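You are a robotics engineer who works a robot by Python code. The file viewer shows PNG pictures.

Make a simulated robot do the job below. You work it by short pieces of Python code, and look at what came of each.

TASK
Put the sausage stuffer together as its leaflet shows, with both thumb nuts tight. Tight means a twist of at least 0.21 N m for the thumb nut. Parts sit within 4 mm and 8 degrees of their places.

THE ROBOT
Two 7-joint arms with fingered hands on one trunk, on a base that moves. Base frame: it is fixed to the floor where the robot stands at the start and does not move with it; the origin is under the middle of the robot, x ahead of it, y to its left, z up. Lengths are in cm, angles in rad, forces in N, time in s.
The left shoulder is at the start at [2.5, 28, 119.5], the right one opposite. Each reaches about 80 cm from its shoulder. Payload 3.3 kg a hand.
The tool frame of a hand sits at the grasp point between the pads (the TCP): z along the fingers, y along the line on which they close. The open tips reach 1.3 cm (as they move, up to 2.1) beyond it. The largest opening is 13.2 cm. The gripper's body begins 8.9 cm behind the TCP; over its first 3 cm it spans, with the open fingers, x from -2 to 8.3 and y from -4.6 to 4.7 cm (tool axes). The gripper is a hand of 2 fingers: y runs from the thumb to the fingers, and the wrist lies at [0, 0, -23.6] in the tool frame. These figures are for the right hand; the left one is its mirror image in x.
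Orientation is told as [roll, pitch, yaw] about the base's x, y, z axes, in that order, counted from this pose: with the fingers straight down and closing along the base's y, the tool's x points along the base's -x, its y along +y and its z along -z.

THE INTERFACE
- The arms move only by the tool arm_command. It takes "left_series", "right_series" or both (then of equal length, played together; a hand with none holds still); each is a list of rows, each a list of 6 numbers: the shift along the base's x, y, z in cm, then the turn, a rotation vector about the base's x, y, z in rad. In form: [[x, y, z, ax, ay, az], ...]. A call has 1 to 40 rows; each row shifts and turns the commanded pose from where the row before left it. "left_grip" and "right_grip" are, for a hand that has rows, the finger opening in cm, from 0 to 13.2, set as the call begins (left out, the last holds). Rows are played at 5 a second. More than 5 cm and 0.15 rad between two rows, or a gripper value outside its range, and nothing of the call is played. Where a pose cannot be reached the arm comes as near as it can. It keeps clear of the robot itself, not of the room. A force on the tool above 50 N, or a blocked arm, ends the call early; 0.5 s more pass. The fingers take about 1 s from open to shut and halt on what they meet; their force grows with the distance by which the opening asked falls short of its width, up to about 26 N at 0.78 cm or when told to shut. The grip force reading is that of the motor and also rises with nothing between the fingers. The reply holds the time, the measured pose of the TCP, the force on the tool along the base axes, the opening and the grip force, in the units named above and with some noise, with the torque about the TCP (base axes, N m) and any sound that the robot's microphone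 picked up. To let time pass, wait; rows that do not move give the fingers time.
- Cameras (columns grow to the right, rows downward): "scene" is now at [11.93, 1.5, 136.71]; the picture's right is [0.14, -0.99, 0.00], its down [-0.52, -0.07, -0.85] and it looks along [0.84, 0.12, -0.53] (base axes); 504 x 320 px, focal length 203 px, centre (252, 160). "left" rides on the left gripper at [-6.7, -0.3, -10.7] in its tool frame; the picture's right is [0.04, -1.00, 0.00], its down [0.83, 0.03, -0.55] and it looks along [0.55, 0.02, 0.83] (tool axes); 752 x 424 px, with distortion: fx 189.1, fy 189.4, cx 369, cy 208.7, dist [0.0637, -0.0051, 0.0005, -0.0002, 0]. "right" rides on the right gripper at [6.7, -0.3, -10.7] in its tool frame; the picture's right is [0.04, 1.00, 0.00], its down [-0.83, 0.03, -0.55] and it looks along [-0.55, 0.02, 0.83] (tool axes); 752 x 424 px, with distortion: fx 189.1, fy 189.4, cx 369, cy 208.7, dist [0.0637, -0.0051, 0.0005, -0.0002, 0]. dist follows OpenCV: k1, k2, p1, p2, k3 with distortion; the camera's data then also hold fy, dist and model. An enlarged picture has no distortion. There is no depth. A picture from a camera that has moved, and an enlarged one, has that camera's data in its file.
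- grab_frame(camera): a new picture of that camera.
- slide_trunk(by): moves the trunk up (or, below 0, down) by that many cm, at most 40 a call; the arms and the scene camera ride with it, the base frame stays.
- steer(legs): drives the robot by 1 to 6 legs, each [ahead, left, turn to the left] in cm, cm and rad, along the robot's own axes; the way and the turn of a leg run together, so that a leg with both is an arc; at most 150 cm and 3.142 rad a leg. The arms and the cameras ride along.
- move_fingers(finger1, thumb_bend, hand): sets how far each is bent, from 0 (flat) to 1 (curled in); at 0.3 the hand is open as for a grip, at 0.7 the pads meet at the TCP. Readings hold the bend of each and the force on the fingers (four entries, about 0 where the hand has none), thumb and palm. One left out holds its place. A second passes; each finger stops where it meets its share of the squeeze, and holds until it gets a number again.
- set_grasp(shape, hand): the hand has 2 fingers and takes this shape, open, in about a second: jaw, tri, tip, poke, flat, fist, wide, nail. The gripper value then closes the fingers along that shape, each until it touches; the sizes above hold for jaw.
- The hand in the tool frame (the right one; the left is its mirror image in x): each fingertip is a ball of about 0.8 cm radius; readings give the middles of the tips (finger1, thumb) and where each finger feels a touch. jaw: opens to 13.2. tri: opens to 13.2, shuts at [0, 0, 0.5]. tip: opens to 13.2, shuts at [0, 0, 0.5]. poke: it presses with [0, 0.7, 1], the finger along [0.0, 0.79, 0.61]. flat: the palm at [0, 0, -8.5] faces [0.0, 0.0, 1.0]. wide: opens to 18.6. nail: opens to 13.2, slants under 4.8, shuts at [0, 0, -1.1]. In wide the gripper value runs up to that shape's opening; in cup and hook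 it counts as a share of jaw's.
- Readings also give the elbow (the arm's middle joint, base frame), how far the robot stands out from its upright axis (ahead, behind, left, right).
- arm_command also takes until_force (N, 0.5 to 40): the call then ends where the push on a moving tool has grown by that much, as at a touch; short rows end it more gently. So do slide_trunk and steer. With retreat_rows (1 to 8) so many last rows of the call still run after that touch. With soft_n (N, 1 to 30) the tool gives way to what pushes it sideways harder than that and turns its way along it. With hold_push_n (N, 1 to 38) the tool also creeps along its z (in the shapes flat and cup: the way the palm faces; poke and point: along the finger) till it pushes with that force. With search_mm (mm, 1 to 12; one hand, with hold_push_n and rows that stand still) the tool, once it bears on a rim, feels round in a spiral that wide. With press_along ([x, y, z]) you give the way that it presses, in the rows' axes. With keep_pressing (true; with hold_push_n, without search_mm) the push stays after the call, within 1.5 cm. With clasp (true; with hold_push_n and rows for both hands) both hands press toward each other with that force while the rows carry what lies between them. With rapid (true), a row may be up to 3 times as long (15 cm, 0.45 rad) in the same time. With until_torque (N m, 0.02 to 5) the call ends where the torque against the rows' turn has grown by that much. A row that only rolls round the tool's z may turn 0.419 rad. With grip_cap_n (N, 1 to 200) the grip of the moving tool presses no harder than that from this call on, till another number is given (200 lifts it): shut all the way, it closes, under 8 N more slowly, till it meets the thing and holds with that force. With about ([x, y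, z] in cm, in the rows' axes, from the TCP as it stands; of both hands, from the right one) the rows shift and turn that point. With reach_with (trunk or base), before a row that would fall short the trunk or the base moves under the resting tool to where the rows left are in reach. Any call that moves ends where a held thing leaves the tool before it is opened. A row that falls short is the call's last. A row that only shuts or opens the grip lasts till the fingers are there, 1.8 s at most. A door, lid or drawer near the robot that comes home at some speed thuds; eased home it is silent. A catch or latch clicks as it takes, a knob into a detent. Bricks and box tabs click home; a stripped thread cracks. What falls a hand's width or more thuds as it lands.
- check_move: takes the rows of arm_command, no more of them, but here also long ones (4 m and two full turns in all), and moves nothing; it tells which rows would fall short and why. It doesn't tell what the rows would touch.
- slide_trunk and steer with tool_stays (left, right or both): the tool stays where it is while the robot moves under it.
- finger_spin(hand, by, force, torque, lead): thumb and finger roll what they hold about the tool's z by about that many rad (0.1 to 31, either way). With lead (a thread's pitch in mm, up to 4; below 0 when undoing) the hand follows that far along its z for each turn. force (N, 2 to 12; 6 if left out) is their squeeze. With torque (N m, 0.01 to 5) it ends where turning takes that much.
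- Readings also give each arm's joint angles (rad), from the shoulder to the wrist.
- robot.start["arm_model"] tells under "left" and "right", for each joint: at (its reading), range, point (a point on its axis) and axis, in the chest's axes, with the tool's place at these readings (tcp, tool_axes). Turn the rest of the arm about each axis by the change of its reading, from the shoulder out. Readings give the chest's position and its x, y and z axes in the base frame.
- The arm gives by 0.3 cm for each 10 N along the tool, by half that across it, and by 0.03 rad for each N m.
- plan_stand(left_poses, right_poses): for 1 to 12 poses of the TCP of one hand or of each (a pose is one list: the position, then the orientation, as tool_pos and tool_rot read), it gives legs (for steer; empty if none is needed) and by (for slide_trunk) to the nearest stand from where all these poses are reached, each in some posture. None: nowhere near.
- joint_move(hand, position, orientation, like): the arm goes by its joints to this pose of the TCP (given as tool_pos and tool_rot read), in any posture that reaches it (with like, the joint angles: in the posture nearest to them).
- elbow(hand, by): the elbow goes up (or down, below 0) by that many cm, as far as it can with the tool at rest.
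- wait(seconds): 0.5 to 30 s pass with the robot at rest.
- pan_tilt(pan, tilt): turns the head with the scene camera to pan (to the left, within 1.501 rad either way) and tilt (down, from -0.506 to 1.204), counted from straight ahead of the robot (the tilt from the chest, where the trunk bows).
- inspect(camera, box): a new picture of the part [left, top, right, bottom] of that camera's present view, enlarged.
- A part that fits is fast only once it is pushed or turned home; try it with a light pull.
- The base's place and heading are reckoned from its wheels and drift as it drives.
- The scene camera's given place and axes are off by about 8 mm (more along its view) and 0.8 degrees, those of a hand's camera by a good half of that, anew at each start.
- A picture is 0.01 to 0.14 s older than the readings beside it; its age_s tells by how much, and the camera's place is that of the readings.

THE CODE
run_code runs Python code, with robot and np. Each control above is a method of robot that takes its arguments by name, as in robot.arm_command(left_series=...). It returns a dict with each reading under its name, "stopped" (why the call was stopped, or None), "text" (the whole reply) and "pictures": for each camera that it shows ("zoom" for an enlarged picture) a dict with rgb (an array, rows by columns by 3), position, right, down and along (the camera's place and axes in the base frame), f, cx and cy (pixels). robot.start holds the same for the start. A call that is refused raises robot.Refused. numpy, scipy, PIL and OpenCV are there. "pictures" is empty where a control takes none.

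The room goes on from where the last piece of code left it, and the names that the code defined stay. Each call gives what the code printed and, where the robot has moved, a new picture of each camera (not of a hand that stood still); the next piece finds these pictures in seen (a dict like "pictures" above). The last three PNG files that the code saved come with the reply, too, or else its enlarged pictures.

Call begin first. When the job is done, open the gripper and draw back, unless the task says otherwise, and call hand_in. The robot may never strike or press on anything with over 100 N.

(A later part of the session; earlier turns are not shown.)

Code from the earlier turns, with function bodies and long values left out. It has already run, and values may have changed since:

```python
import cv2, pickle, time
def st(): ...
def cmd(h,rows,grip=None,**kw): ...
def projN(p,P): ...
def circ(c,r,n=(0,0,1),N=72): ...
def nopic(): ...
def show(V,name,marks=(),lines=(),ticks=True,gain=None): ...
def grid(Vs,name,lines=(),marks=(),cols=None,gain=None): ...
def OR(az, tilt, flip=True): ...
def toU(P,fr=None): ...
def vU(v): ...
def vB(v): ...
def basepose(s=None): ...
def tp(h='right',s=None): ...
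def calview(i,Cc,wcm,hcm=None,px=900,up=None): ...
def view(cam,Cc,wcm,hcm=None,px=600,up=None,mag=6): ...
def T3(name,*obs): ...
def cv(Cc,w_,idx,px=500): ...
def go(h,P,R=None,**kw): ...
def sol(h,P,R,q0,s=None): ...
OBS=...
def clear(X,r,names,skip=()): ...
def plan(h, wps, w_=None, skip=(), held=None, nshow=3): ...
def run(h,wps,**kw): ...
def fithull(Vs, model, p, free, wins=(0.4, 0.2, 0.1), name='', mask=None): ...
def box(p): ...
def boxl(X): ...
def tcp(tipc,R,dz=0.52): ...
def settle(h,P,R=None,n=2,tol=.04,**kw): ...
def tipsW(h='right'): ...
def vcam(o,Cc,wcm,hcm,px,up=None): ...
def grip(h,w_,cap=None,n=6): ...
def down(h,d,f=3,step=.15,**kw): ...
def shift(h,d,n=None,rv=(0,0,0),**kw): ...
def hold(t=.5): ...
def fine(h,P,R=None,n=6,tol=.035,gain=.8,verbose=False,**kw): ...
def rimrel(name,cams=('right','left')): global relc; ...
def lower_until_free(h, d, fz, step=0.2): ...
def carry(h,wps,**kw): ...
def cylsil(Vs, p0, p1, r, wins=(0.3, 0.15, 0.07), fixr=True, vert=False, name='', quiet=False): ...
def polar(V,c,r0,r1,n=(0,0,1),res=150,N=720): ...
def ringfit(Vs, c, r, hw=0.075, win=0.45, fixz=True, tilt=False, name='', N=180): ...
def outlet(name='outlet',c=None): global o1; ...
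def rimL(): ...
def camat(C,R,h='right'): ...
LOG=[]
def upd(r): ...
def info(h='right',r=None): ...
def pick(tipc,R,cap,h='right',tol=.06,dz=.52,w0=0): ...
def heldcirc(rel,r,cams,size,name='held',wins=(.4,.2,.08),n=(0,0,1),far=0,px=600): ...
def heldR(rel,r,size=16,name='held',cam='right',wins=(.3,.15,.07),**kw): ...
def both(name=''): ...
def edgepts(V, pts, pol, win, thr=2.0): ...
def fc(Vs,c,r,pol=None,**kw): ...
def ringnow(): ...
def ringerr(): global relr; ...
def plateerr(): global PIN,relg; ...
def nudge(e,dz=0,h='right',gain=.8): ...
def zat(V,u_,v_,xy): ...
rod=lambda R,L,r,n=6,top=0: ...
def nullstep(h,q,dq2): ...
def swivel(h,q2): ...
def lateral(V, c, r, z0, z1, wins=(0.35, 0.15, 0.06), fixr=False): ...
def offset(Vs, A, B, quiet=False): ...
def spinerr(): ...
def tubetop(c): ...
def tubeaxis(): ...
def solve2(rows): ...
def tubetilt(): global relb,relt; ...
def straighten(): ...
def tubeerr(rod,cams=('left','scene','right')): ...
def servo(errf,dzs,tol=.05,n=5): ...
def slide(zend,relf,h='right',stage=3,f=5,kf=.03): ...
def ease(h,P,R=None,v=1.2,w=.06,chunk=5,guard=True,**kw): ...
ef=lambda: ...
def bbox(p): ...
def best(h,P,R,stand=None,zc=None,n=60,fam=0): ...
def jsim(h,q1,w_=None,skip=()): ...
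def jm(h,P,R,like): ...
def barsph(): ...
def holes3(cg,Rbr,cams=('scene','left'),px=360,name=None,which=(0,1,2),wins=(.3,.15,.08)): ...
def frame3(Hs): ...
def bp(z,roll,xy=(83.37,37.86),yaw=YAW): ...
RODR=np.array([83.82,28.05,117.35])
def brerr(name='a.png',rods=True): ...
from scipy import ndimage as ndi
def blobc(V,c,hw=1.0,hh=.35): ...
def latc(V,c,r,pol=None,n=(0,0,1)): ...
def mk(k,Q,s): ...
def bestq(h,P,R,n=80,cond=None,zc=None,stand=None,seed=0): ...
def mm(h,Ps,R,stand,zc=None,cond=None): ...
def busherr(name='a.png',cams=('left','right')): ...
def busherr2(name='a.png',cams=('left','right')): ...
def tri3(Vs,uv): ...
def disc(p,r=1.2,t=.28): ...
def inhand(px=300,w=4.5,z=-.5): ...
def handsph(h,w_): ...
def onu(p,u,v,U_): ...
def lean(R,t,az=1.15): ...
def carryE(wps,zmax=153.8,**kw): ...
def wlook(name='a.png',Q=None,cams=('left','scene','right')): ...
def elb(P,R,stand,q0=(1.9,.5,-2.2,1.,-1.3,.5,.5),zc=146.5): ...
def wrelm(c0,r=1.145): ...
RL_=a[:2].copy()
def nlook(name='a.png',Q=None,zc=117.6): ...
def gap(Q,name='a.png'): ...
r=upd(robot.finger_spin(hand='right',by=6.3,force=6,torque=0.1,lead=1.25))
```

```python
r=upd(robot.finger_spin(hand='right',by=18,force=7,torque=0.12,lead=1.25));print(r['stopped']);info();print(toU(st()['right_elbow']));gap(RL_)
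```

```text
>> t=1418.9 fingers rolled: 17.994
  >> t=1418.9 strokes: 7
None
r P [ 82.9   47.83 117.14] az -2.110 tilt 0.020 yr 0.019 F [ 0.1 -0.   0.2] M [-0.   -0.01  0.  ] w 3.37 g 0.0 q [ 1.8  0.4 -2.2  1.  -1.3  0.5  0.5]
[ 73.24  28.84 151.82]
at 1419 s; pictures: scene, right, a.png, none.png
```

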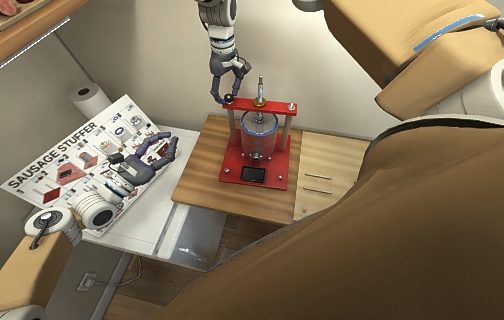

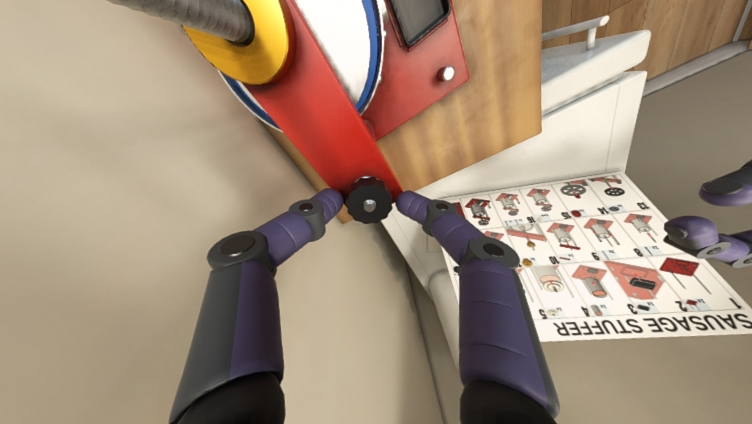

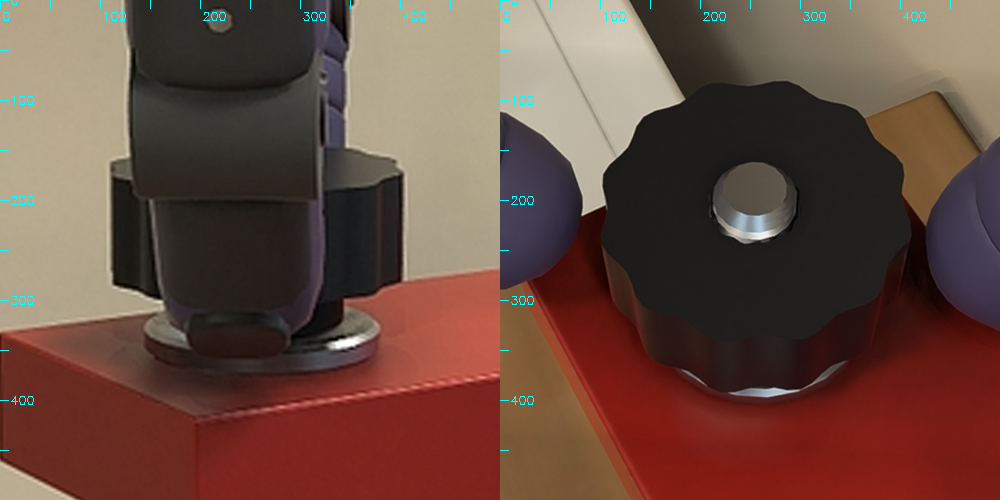

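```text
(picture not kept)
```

```python
def mom(n=5):
    M=[];F=[]
    for i in range(n):
        r=cmd('right',[[0]*6]);M.append(r['right_moment']);F.append(r['right_ft_force'])
    return vU(np.mean(M,0)),vU(np.mean(F,0))
def azr():
    R=tp('right')[1];return np.arctan2(-R[0,1],R[1,1])
print('free',mom())
P,R=tp('right');fine('right',P,OR(azr(),0,False),n=2,tol=.05)
r=grip('right',0,20,8);info();print(r['right_finger forces'],r.get('right_touch'));print('held',mom())
for i in range(9):
    r=cmd('right',[[0,0,0,0,0,-.1]]*2,until_torque=.25);M,F=mom(3);print('az %.2f Mz %.3f F %s'%(azr(),M[2],F.round(1)))
    if r['stopped'] or M[2]>.2: break
gap(RL_)
```

```text
free (array([ 0.01,  0.01, -0.01]), array([-0.18,  0.13,  0.18]))
r P [ 82.75  47.63 117.32] az -2.110 tilt 0.001 yr 0.001 F [ 1.8 -1.  -0.4] M [-0.   -0.01  0.03] w 2.31 g 20.1 q [ 1.8  0.4 -2.1  1.  -1.3  0.4  0.5]
[17.6, 0.1, 0.0, 0.0, 20.2, 0.0] [[-0.13, 1.42, 0.48], [0.06, -1.52, 0.57]]
held (array([-0.01, -0.01,  0.03]), array([ 2.36, -1.32, -0.04]))
az 0.83 Mz 0.047 F [ 0.2  0.5 -0.2]
az 0.64 Mz 0.080 F [-0.6  1.4  0.1]
az 0.44 Mz 0.103 F [-0.6  0.7 -0.2]
az 0.23 Mz 0.133 F [-0.2  0.5 -0.1]
az 0.04 Mz 0.140 F [-0.8  0.8 -0.2]
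az -0.17 Mz 0.147 F [-2.2  0.5  0. ]
az -0.36 Mz 0.183 F [-5.4  2.7 -0.2]
az -0.56 Mz 0.233 F [-3.6  4.9 -0.3]
at 1439 s; pictures: scene, right, a.png, none.png
```

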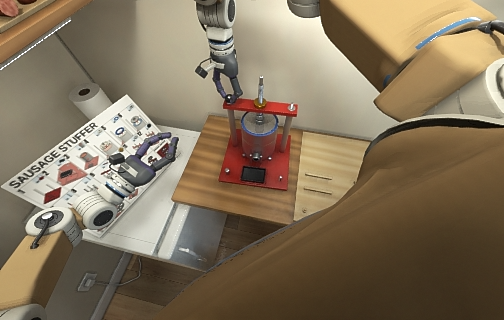

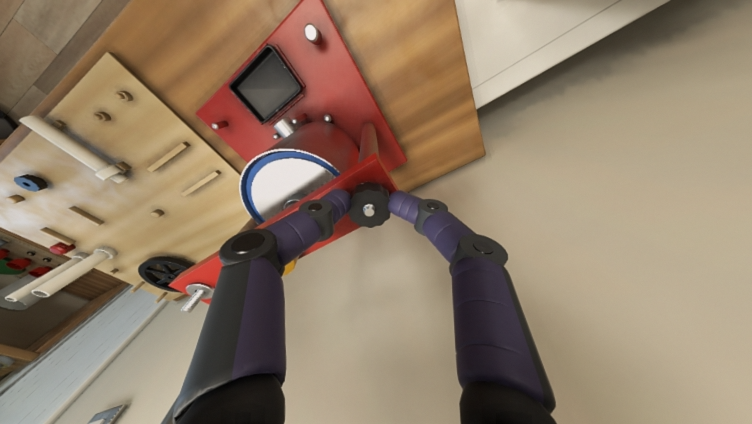

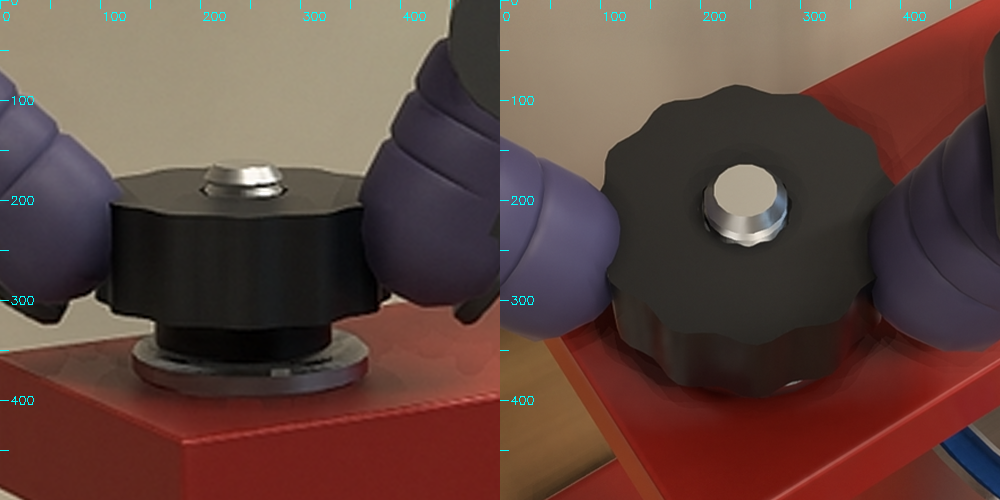

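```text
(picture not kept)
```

```python
grip('right',3.8,24,5);print('open',mom(3));info()
cmd('right',[[0,0,0,0,0,.25]]*5+[[0]*6]);info()
P,R=tp('right');V=view('right',np.r_[RL_,117.3],4,px=450);c,_=fc([V],np.r_[RL_,117.35],.3,'bright',fixz=True,fixr=True,name='rodtop');print(R.T@(c-P))
show(V,'b.png',lines=[circ(c,.3)])
r=grip('right',0,24,8);info();print(r['right_finger forces'],r.get('right_touch'));print('held',mom(3))
def tighten(target,n=12,step=.06):
    for i in range(n):
        r=cmd('right',[[0,0,0,0,0,-step]]*2,until_torque=.3);M,F=mom(4);print('az %.2f Mz %.3f F %s w %.2f'%(azr(),M[2],F.round(1),r['right_width']))
        if r['stopped'] or M[2]>target: break
        if np.linalg.norm(F[:2])>2.5: cmd('right',[np.r_[vB(np.r_[np.clip(F[:2]*.015,-.08,.08),0]),0,0,0]])
tighten(.33);gap(RL_)
```

```text
open (array([0.02, 0.02, 0.02]), array([-0.24,  0.  ,  0.1 ]))
r P [ 82.61  47.93 117.36] az 2.590 tilt 0.008 yr -0.003 F [0.2 0.5 0.3] M [0.01 0.06 0.01] w 3.75 g 0.1 q [ 1.8  0.4 -2.   0.9 -1.3  0.4  2. ]
r P [ 82.8   47.73 117.33] az -2.455 tilt 0.002 yr 0.001 F [ 0.4 -0.3  0.2] M [-0.03 -0.01  0.  ] w 3.75 g 0.0 q [ 1.9  0.4 -2.3  1.1 -1.1  0.5  0.9]
rodtop       [ 82.76  47.77 117.35] r 0.300 med 0.003 n 90 
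[ 0.01  0.05 -0.02]
r P [ 82.77  47.58 117.21] az -2.457 tilt 0.001 yr 0.000 F [-2.1 -2.9  0. ] M [0.   0.01 0.03] w 2.41 g 24.0 q [ 1.8  0.4 -2.3  1.1 -1.1  0.5  0.9]
[21.1, 0.0, 0.1, 0.1, 22.1, 0.0] [[-0.08, 1.41, 0.5], [-0.03, -1.48, 0.43]]
held (array([-0.04,  0.01,  0.02]), array([-1.41, -2.81,  0.1 ]))
az 0.57 Mz 0.168 F [-4.4 -3.6 -0.2] w 2.38
az 0.45 Mz 0.227 F [-4.5 -2.   0.1] w 2.37
az 0.33 Mz 0.240 F [-4.3 -1.6  0. ] w 2.36
az 0.21 Mz 0.260 F [-4.2 -1.6  0.1] w 2.36
az 0.09 Mz 0.272 F [-3.7  0.2 -0.1] w 2.37
az -0.03 Mz 0.030 F [-7.5  0.2  0.2] w 2.26
az -0.15 Mz 0.110 F [-8.6  2.9 -0.3] w 2.37
az -0.27 Mz 0.045 F [-13.6   5.    0.6] w 2.34
az -0.39 Mz 0.087 F [-12.9   8.   -0. ] w 1.89
az -0.51 Mz 0.075 F [-17.8  10.5   9.5] w 1.44
az -0.63 Mz 0.080 F [-15.   10.8   9.7] w 0.00
az -0.75 Mz 0.075 F [-14.1  12.2   6.9] w 0.00
at 1477 s; pictures: scene, right, b.png, a.png, none.png
```

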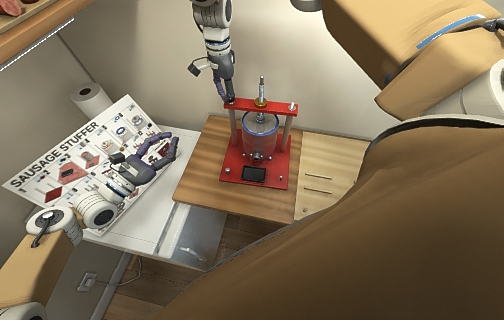

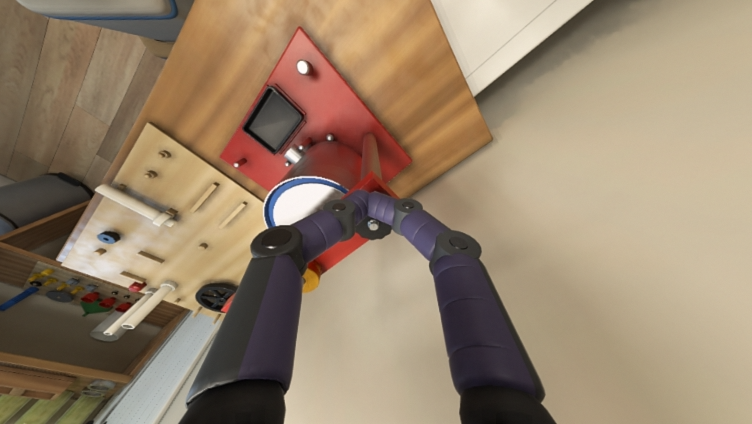

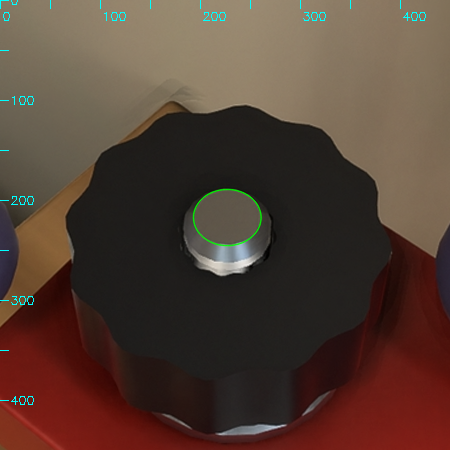

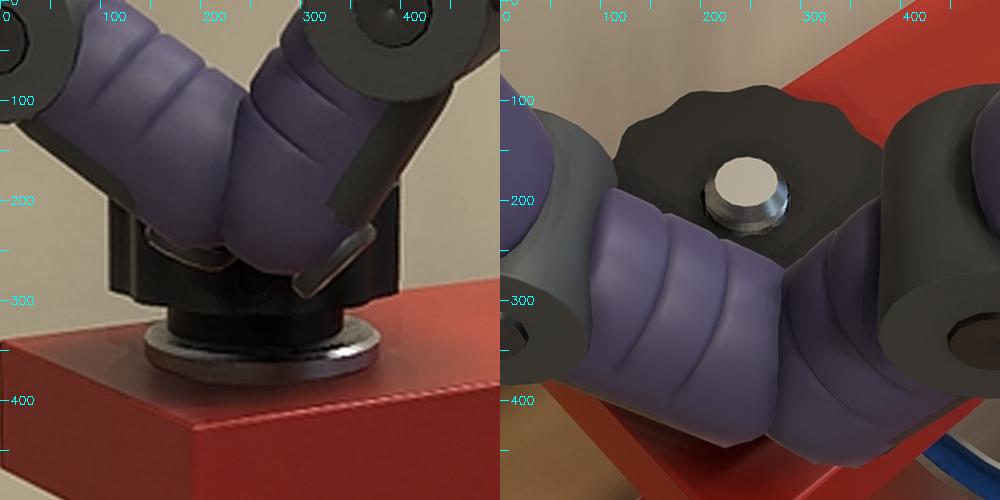

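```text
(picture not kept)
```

```python
cmd('right',[np.r_[vB([-.15,.13,.05]),0,0,0]]*2+[[0]*6]);info()
grip('right',4.4,24,6);info()
shift('right',[0,0,1.5],n=3);info()
for s in LOG[-75:]:
    if 'heard' in s['text']: print(s['t'],'heard')
gap(RL_)
```

```text
r P [ 81.32  48.93 117.79] az 2.386 tilt 0.009 yr 0.005 F [-7.7  9.   6.4] M [0.08 0.06 0.04] w 0.00 g 23.8 q [ 1.8  0.4 -2.1  1.  -1.3  0.4  2.3]
r P [ 81.31  48.9  117.83] az 2.386 tilt 0.013 yr 0.002 F [ 0.3 -0.6  0.2] M [ 0.01  0.01 -0.03] w 4.31 g 0.1 q [ 1.8  0.4 -2.1  1.  -1.3  0.4  2.3]
r P [ 81.54  48.36 118.96] az 2.379 tilt 0.006 yr -0.004 F [ 0.5 -0.5  1. ] M [ 0.02 -0.01 -0.03] w 4.31 g 0.2 q [ 1.8  0.4 -2.1  1.  -1.3  0.4  2.3]
at 1482 s; pictures: scene, right, a.png, none.png
```

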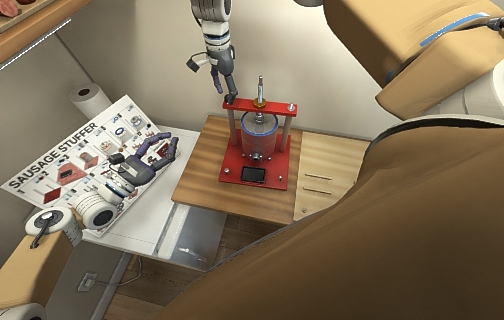

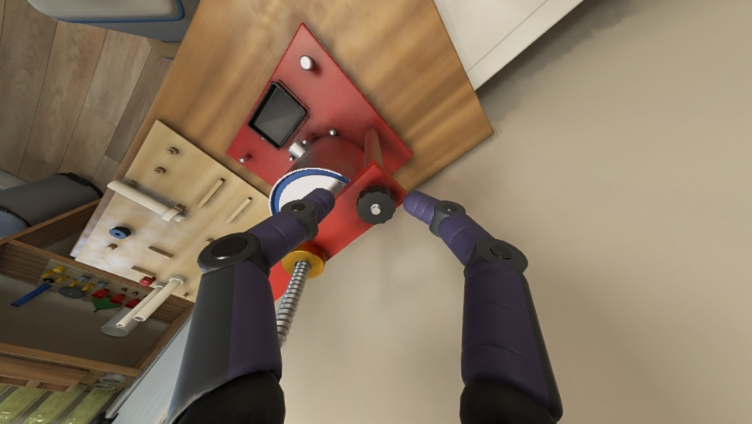

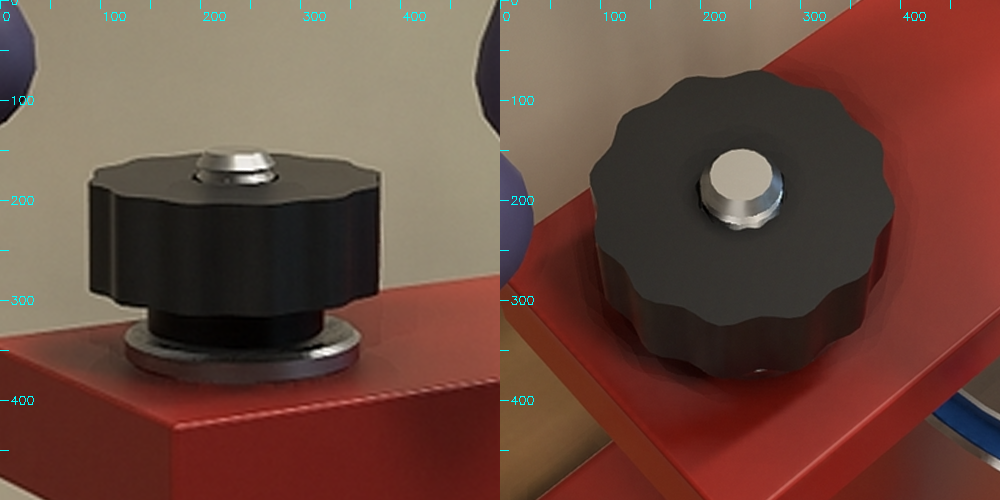

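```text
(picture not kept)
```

```python
def lobes(Q,zt=117.35,name='a.png'):
    V=view('right',np.r_[Q,117.0],4.6,px=600)
    c,_=fc([V],np.r_[Q,zt],.3,'bright',fixz=True,fixr=True,name='rodtop')
    P,R=tp('right');cam=V['position'];a0=np.arctan2(c[1]-cam[1],c[0]-cam[0])
    best_=None
    for dz in (.15,.2,.25,.3,.35):
        th=a0+np.linspace(-1.45,1.45,120);X=np.c_[c[0]+1.44*np.cos(th),c[1]+1.44*np.sin(th),np.full(120,zt-dz)]
        g=cv2.GaussianBlur(V['rgb'].astype(np.float32),(0,0),1.0);rs=np.linspace(1.2,1.7,60);rad=[]
        for t in th:
            u,v=projN(V,np.c_[c[0]+rs*np.cos(t),c[1]+rs*np.sin(t),np.full(60,zt-dz)]);I=np.stack([ndi.map_coordinates(g[...,k],[v,u],order=1) for k in range(3)],1)
            rad.append(rs[np.linalg.norm(np.gradient(I,axis=0),axis=1).argmax()])
        rad=np.array(rad);A=np.c_[np.ones(120),np.cos(12*th),np.sin(12*th),np.cos(th-a0),np.sin(th-a0)];w=np.ones(120)
        for it in range(5):
            x=np.linalg.lstsq(A*w[:,None],rad*w,rcond=None)[0];w=1/(1+((A@x-rad)/.03)**2)
        if best_ is None or abs(x[3])<abs(best_[0][3]): best_=(x,dz)
    x,dz=best_;ph=np.arctan2(x[2],x[1])/12;print('r %.2f amp %.3f peak phase %.3f dz %.2f'%(x[0],np.hypot(x[1],x[2]),ph,dz))
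    val=ph+np.pi/12+np.arange(12)*np.pi/6
    show(V,name,marks=[[c[0]+1.4*np.cos(t),c[1]+1.4*np.sin(t),zt-dz] for t in val]);nopic();return c,ph+np.pi/12
import cv2
carry('right',[(np.r_[RL_+[.05,0],118.9],OR(.5,0,False))],v=.8,w=.12,guard=False)
c,val=lobes(RL_)
```

```text
r P [ 82.63  47.8  118.94] az -2.642 tilt 0.001 yr 0.000 F [ 0.2  0.2 -0.3] M [0.03 0.04 0.02] w 4.30 g 0.0 q [ 1.9  0.4 -2.2  1.1 -1.2  0.5  1.1]
rodtop       [ 82.81  47.75 117.35] r 0.300 med 0.002 n 107 
r 1.45 amp 0.047 peak phase 0.244 dz 0.25
at 1490 s; pictures: scene, right, a.png, none.png
```

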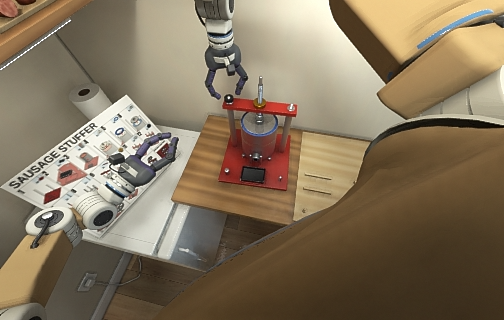

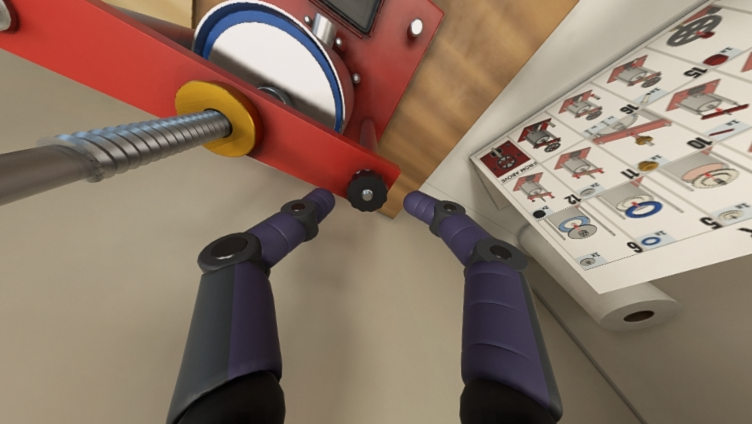

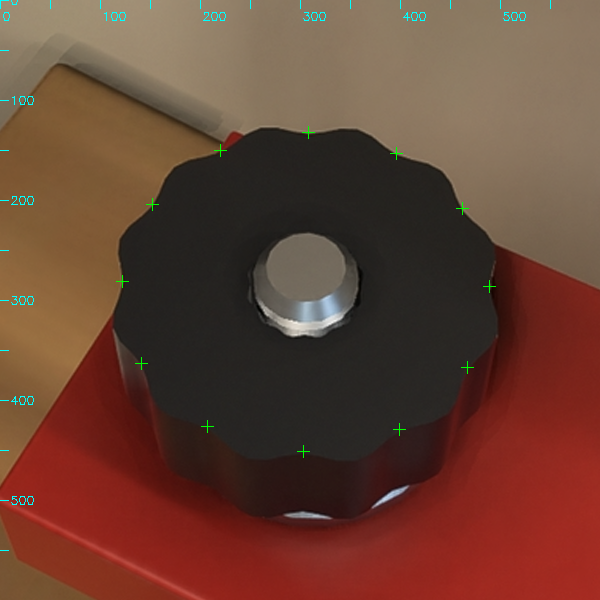

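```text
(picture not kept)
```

```python
def centre_on(Q,z=117.1,az=None,n=4):
    Rr=OR(az,0,False) if az is not None else tp('right')[1]
    fine('right',np.r_[Q,z],Rr,n=3,tol=.05,until_force=3)
    for i in range(n):
        P,R=tp('right');V=view('right',np.r_[Q,117.3],3,px=450);c,_=fc([V],np.r_[Q,117.35],.3,'bright',fixz=True,fixr=True,quiet=True)
        rel=R.T@(c-P);e=(R@(rel-np.array([-.06,.05,rel[2]])))[:2];print('rel',rel.round(2),'z %.2f'%P[2]);nopic()
        if np.linalg.norm(e)<.05 or i==n-1: break
        nudge(e,0,gain=.6)
def tighten(target,n=12,step=.04,M0=0):
    hist=[]
    for i in range(n):
        r=cmd('right',[[0,0,0,0,0,-step]]*2,until_torque=.35);M,F=mom(5);hist.append(M[2]-M0);print('az %.2f Mz %.3f F %s w %.2f'%(azr(),hist[-1],F.round(1),r['right_width']))
        if r['stopped'] or hist[-1]>target or hist[-1]<max(hist)-.05 or np.linalg.norm(F[:2])>8: break
centre_on(c[:2],az=val)
M0=mom(8)[0][2];print('bias',M0)
r=grip('right',0,200,8);info();print(r['right_finger forces'],r.get('right_touch'));print('held',mom(3))
tighten(.31,M0=M0,n=8)
grip('right',4.2,200,6);print('open',mom(6));c2,val2=lobes(RL_)
```

```text
rel [ 0.03  0.06 -0.18] z 117.17
rel [ 0.03  0.06 -0.19] z 117.16
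rel [ 0.1   0.12 -0.16] z 117.19
rel [-0.01 -0.09 -0.03] z 117.32
bias -0.0012499999999999996
r P [ 82.72  47.6  117.18] az -2.634 tilt 0.001 yr 0.001 F [ 2.6 -1.4  0.1] M [ 0.03 -0.02  0.03] w 2.47 g 26.5 q [ 1.8  0.4 -2.2  1.  -1.2  0.5  1.1]
[23.2, 0.0, 0.0, 0.0, 25.5, 0.0] [[0.04, 1.37, 0.48], [0.03, -1.49, 0.38]]
held (array([ 0.01, -0.01,  0.01]), array([ 2.21, -1.55,  0.07]))
az 0.44 Mz 0.195 F [ 3.6 -1.5 -0.1] w 2.45
az 0.34 Mz 0.017 F [-2.4 -2.5  0.2] w 2.39
open (array([ 0.  , -0.01, -0.  ]), array([-0.05,  0.23,  0.  ]))
rodtop       [ 82.56  47.73 117.35] r 0.300 med 0.012 n 71 
r 1.52 amp 0.017 peak phase -0.046 dz 0.30
at 1509 s; pictures: scene, right, a.png, none.png
```

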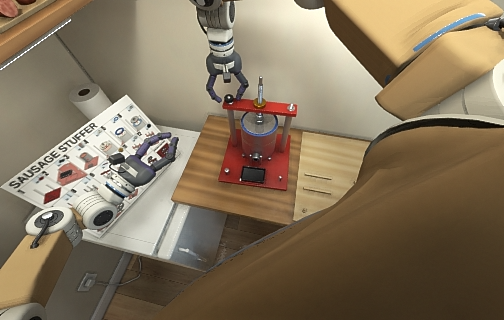

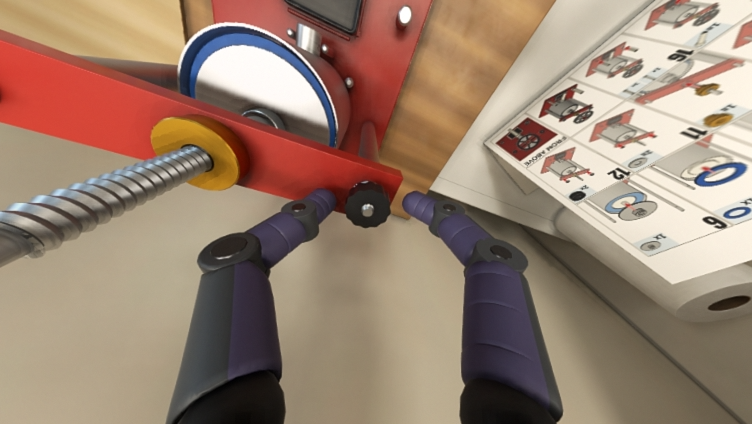

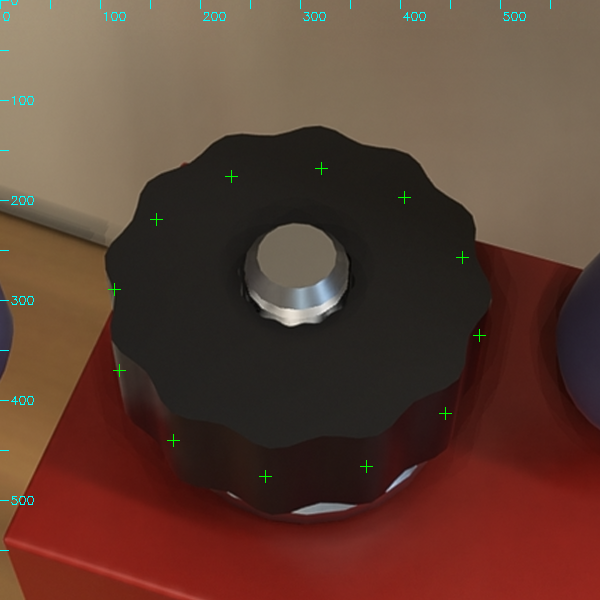

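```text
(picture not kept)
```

```python
def rampT(n=14,step=.04,M0=0,target=.32,fmax=8):
    hist=[]
    for i in range(n):
        r=cmd('right',[[0,0,0,0,0,-step]]);M,F=mom(4);hist.append(M[2]-M0);print('az %.3f Mz %.3f F %s w %.2f'%(azr(),hist[-1],F.round(1),r['right_width']),r.get('right_touch'))
        if r['stopped'] or hist[-1]>target or (max(hist)>.24 and hist[-1]<max(hist)-.08) or np.linalg.norm(F[:2])>fmax: break
    return hist
centre_on(np.array([82.7,47.7]),n=2)
r=grip('right',0,200,8);info();print('held',mom(3))
h=rampT(16)
grip('right',4.2,200,6);shift('right',[0,0,1.6],n=3);c2,val2=lobes(RL_)
```

```text
rel [-0.19  0.09 -0.34] z 117.01
rel [-0.09  0.1  -0.16] z 117.19
r P [ 82.63  47.55 117.17] az -2.799 tilt 0.004 yr -0.001 F [-2.3 -2.2  0.4] M [ 0.04 -0.01 -0.04] w 2.59 g 26.2 q [ 1.8  0.4 -2.2  1.  -1.2  0.5  1.2]
held (array([ 0.03,  0.02, -0.04]), array([-1.87, -1.52,  0.2 ]))
az 0.307 Mz 0.010 F [-2.2 -0.7  0.1] w 2.58 [[-0.14, 1.55, 0.42], [-0.19, -1.52, 0.4]]
az 0.269 Mz 0.085 F [-2.6 -0.9 -0.2] w 2.57 [[-0.08, 1.4, 0.4], [-0.19, -1.49, 0.43]]
az 0.236 Mz 0.135 F [-4.  -2.   0.2] w 2.55 [[-0.13, 1.47, 0.4], [-0.06, -1.41, 0.4]]
az 0.196 Mz 0.168 F [-5.2 -1.9  0.2] w 2.53 [[-0.04, 1.44, 0.45], [-0.08, -1.43, 0.43]]
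az 0.156 Mz 0.205 F [-4.9 -1.8 -0. ] w 2.52 [[-0.21, 1.45, 0.44], [-0.07, -1.44, 0.46]]
az 0.117 Mz 0.270 F [-6.4 -0.8 -0.4] w 2.57 [[-0.2, 1.51, 0.45], [-0.12, -1.42, 0.39]]
az 0.081 Mz 0.300 F [-7.3 -2.6 -0. ] w 2.57 [[-0.26, 1.51, 0.46], [-0.17, -1.44, 0.43]]
az 0.041 Mz 0.290 F [-6.  -0.5  0. ] w 2.57 [[-0.24, 1.49, 0.36], [-0.05, -1.35, 0.41]]
az 0.000 Mz 0.305 F [-6.9 -0.6 -0.1] w 2.57 [[-0.18, 1.51, 0.47], [-0.06, -1.33, 0.43]]
az -0.043 Mz 0.323 F [-6.5 -1.   0.2] w 2.57 [[-0.22, 1.46, 0.43], [-0.15, -1.42, 0.35]]
rodtop       [ 82.59  47.81 117.35] r 0.300 med 0.016 n 75 
r 1.58 amp 0.060 peak phase -0.102 dz 0.35
at 1537 s; pictures: scene, right, a.png, none.png
```

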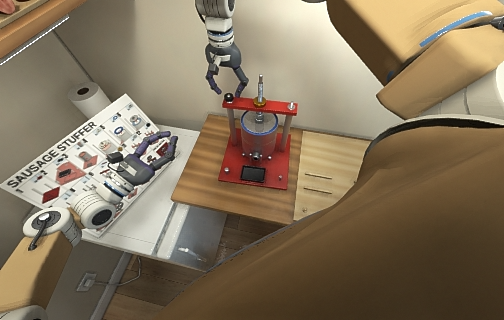

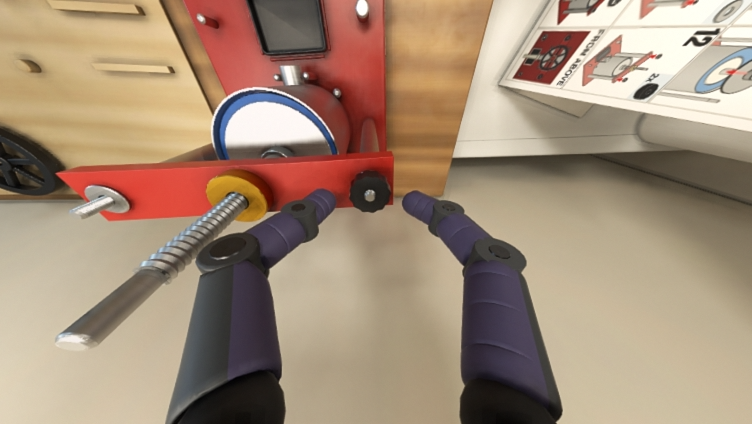

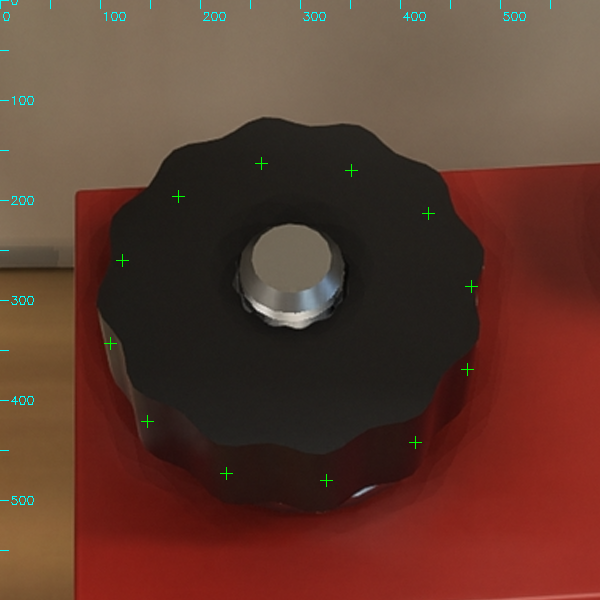

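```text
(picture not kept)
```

```python
OBS['nutL']=(82.8,47.7,1.5,117.4)
P,R=tp('right')
wpb=[([81.5,47.7,119.3],lean(OR(0,0,False),.1,.9)),([79,47.5,119.2],lean(OR(.1,0,False),.25,.9)),([75,44,117],lean(OR(.2,0,False),.33,1)),([70.5,33,109.5],lean(OR(.4,0,False),.3,1)),([68,21,103],lean(OR(.8,0,False),.2,.8)),([65,13,102],lean(OR(.9,0,False),.1,.8))]
ok=carryE(wpb,zmax=154.2,v=1.8,w=.07)
if ok:
    r=upd(robot.steer(legs=[[-4,-1.9,0],[0,0,-.41],[4.0,0,0]],tool_stays='left'));print(r['stopped'],basepose());info('left');info('right')
    upd(robot.pan_tilt(pan=-.3,tilt=1.0))
```

```text
elbow [ 73.21  -4.22 144.4 ]
r P [ 64.92  12.89 102.06] az -2.237 tilt 0.106 yr -0.012 F [ 0.   0.  -0.1] M [ 0.02  0.02 -0.01] w 4.28 g 0.1 q [ 1.1  1.6 -2.2  2.4 -0.6 -0.8  0.4]
  >> t=1557.2 cut short: leg 2
None [25.33 24.03  0.76]
l P [ 64.26  59.21 116.51] az -0.400 tilt 1.618 yr 0.002 F [ 0.3 -0.   0.7] M [-0.01  0.02  0.03] w 0.98 g 0.2 q [ 0.9 -0.  -0.1  0.1 -1.2  0.3  1. ]
r P [ 61.46   3.18 102.09] az -2.381 tilt 0.106 yr -0.011 F [-0.1  0.7 -0.2] M [-0.   -0.01  0.01] w 4.28 g 0.1 q [ 1.2  1.6 -2.2  2.4 -0.6 -0.8  0.4]
at 1558 s; pictures: scene, right
```

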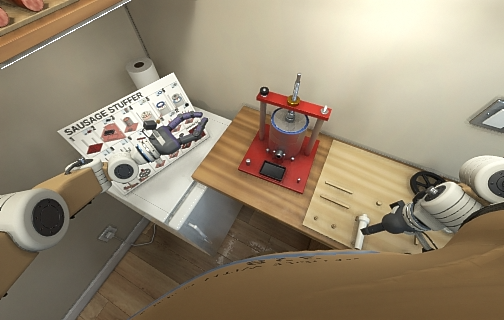

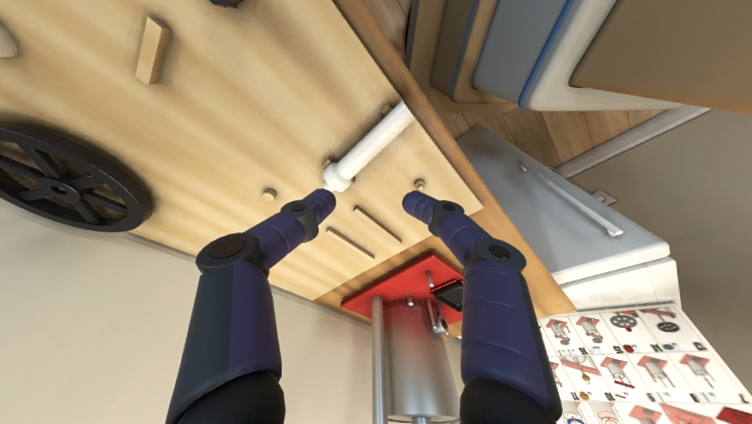

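```python
PL,RLh=tp('left');carry('left',[(PL+[-6,-1,2],RLh)],v=1.5)
r=upd(robot.steer(legs=[[0,0,-.26],[4.0,0,0]],tool_stays='left'));print(r['stopped'],basepose());info('right')
Rl=OR(-.55,1.7,False);Pl=camat((65,61,122),Rl,'left');plan('left',[(Pl,Rl)]);carry('left',[(Pl,Rl)],v=2)
Rn=OR(.6,0,False)
plan('right',[([61,-11.2,97],Rn),([61,-11.2,92.5],Rn)],nshow=3)
```

```text
l P [ 58.3   58.4  118.57] az -0.400 tilt 1.617 yr 0.001 F [-0.2  0.9 -0.5] M [ 0.05 -0.02  0.  ] w 0.98 g 0.1 q [ 0.4  0.1 -0.1  1.2 -1.1  0.2  1.7]
None [28.81 25.85  0.5 ]
r P [ 58.35  -3.54 102.22] az -2.645 tilt 0.104 yr -0.011 F [ 1.3 -0.   0.4] M [ 0.02  0.04 -0.01] w 4.28 g 0.1 q [ 1.2  1.6 -2.2  2.4 -0.6 -0.8  0.4]
 -> [ 74.94  55.26 116.73] margin 0.58 [ 0.6  0.2 -0.5  0.8 -0.7  0.6  1.7] bridge5-tip 7.4; nutL-tip 7.9; tubeL-tip 8.8
  check: every row is in reach
l P [ 74.94  55.34 116.87] az -0.546 tilt 1.696 yr -0.001 F [-0.4  1.   0.4] M [ 0.    0.01 -0.02] w 0.98 g 0.1 q [ 0.6  0.1 -0.3  0.7 -1.   0.5  1.5]
 -> [ 61.  -11.2  97. ] margin 0.14 [ 0.1  1.6 -1.3  2.1 -0.5 -0.4  0.1] table-tip 4.9; noz-tip 11.0; nozB-j1 11.2
 -> [ 61.  -11.2  92.5] margin 0.50 [ 0.   1.4 -1.2  1.9 -0.4 -0.4  0. ] table-tip 0.4; nozB-j1 11.2; noz-j1 11.4
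  check: every row is in reach
at 1572 s; pictures: scene, right, left
```

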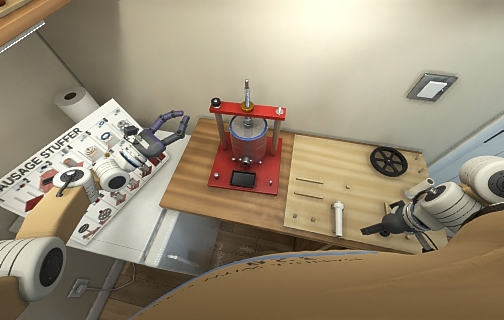

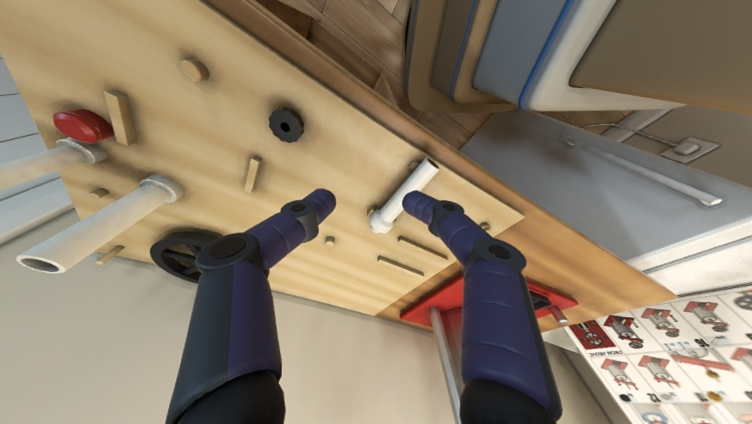

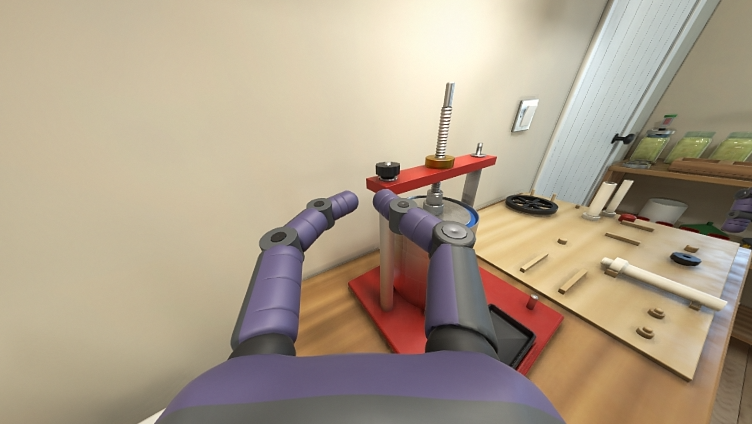

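```python
Rn=OR(.7,0,False)
carry('right',[([61,-11.2,96.5],Rn)],v=1.5,guard=False)
Vs=[view(k,[61,-11.2,92],6,px=450) for k in ('left','right','scene')]
cn,rn=fc(Vs,[61,-11.2,92.5],.43,'dark',name='nuthole')
grid(Vs,'a.png',lines=[circ(cn,rn)]);nopic()
```

```text
r P [ 61.04 -11.22  96.64] az -2.445 tilt 0.006 yr -0.006 F [0.  0.1 0. ] M [0.04 0.   0.05] w 4.28 g 0.0 q [ 1.1  1.6 -2.2  2.1 -0.5 -0.4  0. ]
nuthole      [ 60.82 -11.21  92.22] r 0.440 med 0.011 n 175
at 1575 s; pictures: scene, right, a.png, none.png
```

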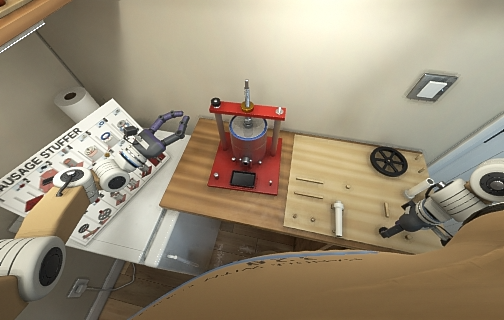

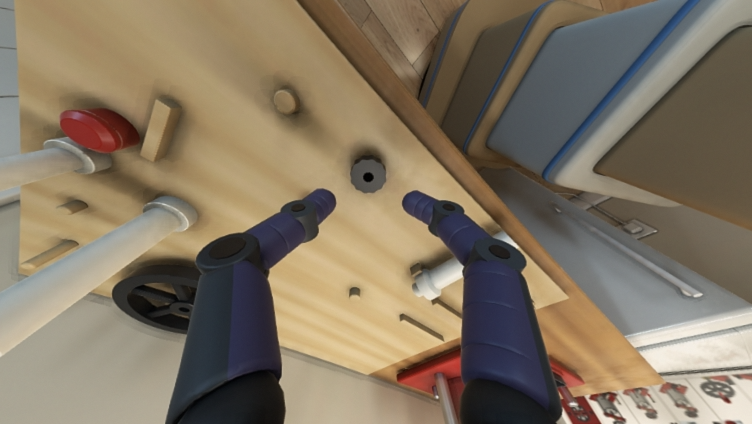

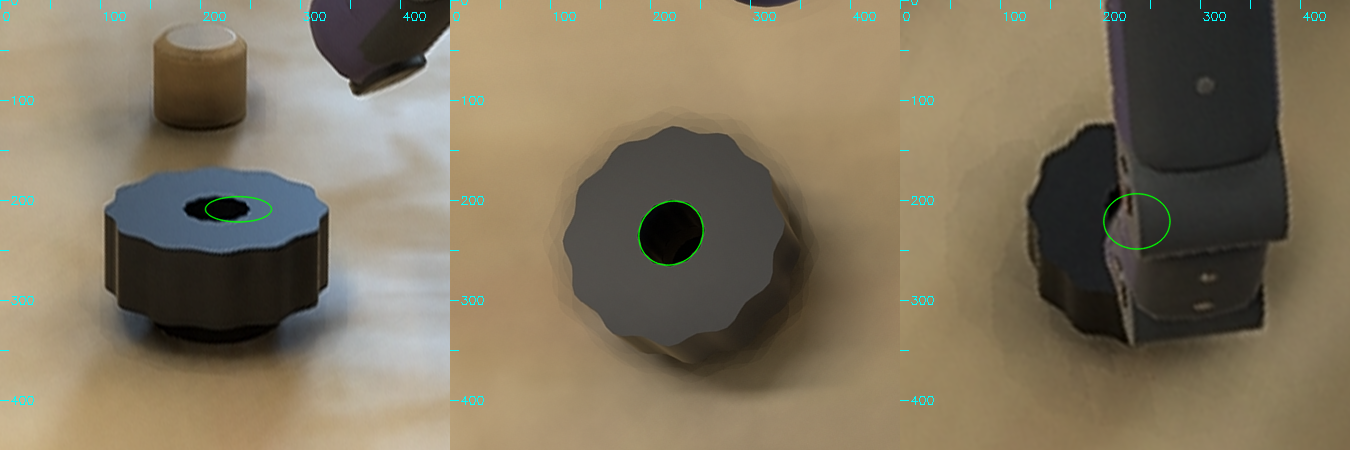

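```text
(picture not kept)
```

```python
def nutrel(c0):
    P,R=tp('right');V=view('right',c0,4.5,px=450);c,rr=fc([V],np.r_[c0[:2],92.5],.432,'dark',fixz=True,quiet=True);rel=R.T@(c-P);print('nut',c,'r %.3f'%rr,'rel',rel.round(2));nopic();return c,rel,V
c,rel,V=nutrel(np.array([60.8,-11.2,92.5]))
fine('right',np.r_[c[:2],93.4],Rn,n=3,tol=.06,until_force=3);c,rel,V=nutrel(c)
fine('right',np.r_[c[:2],92.45],None,n=3,tol=.06,until_force=3);c,rel,V=nutrel(c)
e=(tp('right')[1]@np.r_[rel[:2]-[-.06,.05],0])[:2]
if np.linalg.norm(e)>.1: nudge(e,0,gain=.6);c,rel,V=nutrel(c)
r=grip('right',0,8,8);info();print(r['right_finger forces'],r.get('right_touch'))
ims=[inhand(380,5,0)]
cmd('right',[[0,0,.2,0,0,0]]*4+[[0]*6])
for i in range(2):
    r=hold(4);print(r['right_width'],r['right_finger forces'],r.get('right_touch'));ims.append(inhand(380,5,0))
P,R=tp('right');ims.append(view('left',P-[0,0,.5],5,px=380));grid(ims,'a.png');nopic()
```

```text
nut [ 60.73 -11.29  92.5 ] r 0.433 rel [0.29 0.18 4.14]
nut [ 60.76 -11.26  92.5 ] r 0.439 rel [-0.15 -0.06  1.06]
nut [ 60.76 -11.31  92.5 ] r 0.431 rel [ 0.06 -0.13 -0.16]
nut [ 60.88 -11.35  92.5 ] r 0.433 rel [-0.23 -0.09 -0.08]
r P [ 60.65 -11.41  92.42] az -2.448 tilt 0.001 yr 0.001 F [-0.5 -0.4 -0.7] M [-0.   -0.03 -0.05] w 2.49 g 8.0 q [ 0.9  1.4 -2.2  1.9 -0.3 -0.4  0. ]
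[7.2, 0.0, 0.0, 0.0, 7.0, 0.0] [[0.04, 1.43, 0.48], [-0.03, -1.53, 0.45]]
2.49 [7.1, 0.0, 0.0, 0.0, 7.2, 0.1] [[0.04, 1.34, 0.5], [0.0, -1.48, 0.45]]
2.49 [7.1, 0.1, 0.0, 0.0, 7.1, 0.0] [[-0.01, 1.47, 0.47], [0.02, -1.52, 0.46]]
at 1594 s; pictures: scene, right, a.png, none.png
```

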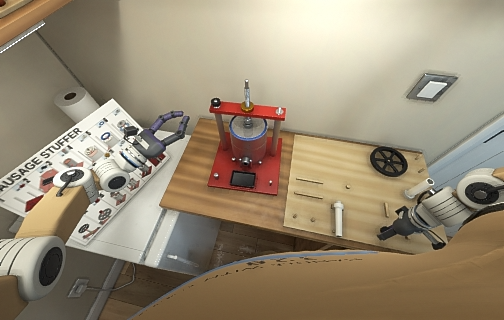

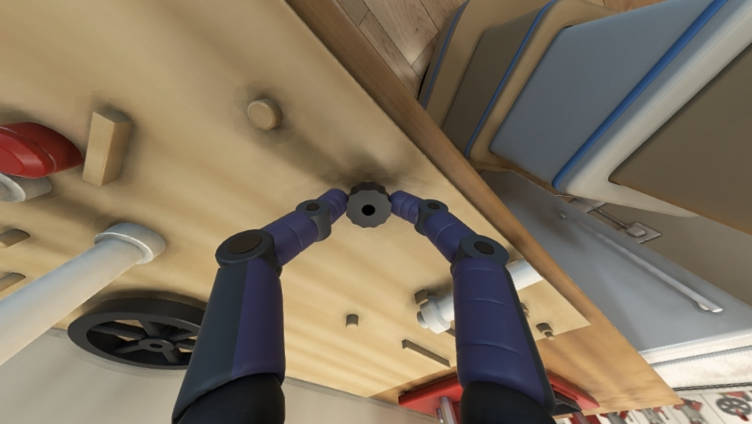

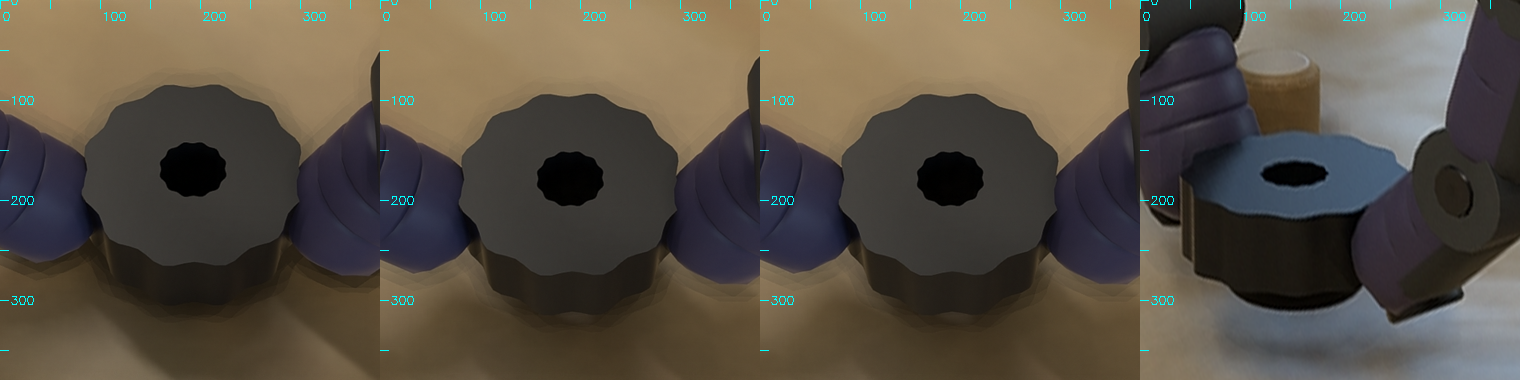

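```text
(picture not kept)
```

```python
Vs=[view(c_,RODR+[0,0,-1],6,px=450) for c_ in ('left','scene')]
a,b,rr=cylsil(Vs,RODR-[0,.1,1.5],RODR-[0,.1,.3],.39,vert=True,name='rodR');RR=a[:2].copy()
P,R=tp('right');Rn2=OR(0.2,0,False)
wp=[(P+[0,0,4],Rn),([66,2,102],lean(Rn,.1,.8)),([73,17,109],lean(Rn2,.25)),([79,23,117.5],lean(Rn2,.3)),([81.5,26,119.6],lean(Rn2,.25)),(np.r_[RR,119.6],lean(Rn2,.12)),(np.r_[RR,119.45],Rn2)]
plan('right',wp,w_=2.6,nshow=2)
ok=carryE(wp,zmax=154.3,v=1.2,w=.06)
Vs=nlook(Q=RR)
```

```text
rodR       [ 84.02  28.01 115.85] [ 84.02  28.01 117.05] r 0.390 med 0.011 n 24
 -> [ 60.59 -11.36  97.3 ] margin 0.44 [ 0.3  1.6 -1.4  2.1 -0.5 -0.4  0. ] table-tip 2.5; nozB-j1 11.7
 -> [ 66.   2. 102.] margin 0.28 [ 0.6  1.3 -1.2  2.2 -1.1 -0.6  0.5] table-tip 5.6; noz-tip 6.2
 -> [ 73.  17. 109.] margin 0.28 [ 1.4  1.  -1.7  2.1 -1.1 -0.3  1.3] noz-tip 6.9; shelf-elbow 10.3
 -> [ 79.   23.  117.5] margin 0.31 [ 1.7  0.8 -1.8  1.9 -1.2 -0.1  1.4] bridge0-tip 3.6; shelf-elbow 3.7
 -> [ 81.5  26.  119.6] margin 0.30 [ 1.8  0.7 -1.9  1.7 -1.2  0.1  1.3] shelf-elbow 1.2; rodR-tip 2.3
 -> [ 84.02  28.01 119.6 ] margin 0.25 [ 1.8  0.4 -2.   1.3 -1.2  0.3  1.2] shelf-elbow 0.2; rodR-tip 1.5
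 -> [ 84.02  28.01 119.45] margin 0.20 [ 1.9  0.2 -2.1  1.  -1.3  0.5  1.1] shelf-elbow 0.2; rodR-tip 1.4
  check: every row is in reach
elbow [ 71.03  11.28 153.51]
r P [ 83.92  28.04 119.63] az -2.943 tilt 0.004 yr 0.002 F [-0.4  0.1 -0.6] M [-0.01 -0.01  0.04] w 2.49 g 7.8 q [ 1.9  0.3 -2.1  1.1 -1.3  0.5  1.1]
at 1618 s; pictures: scene, right, a.png, none.png
```

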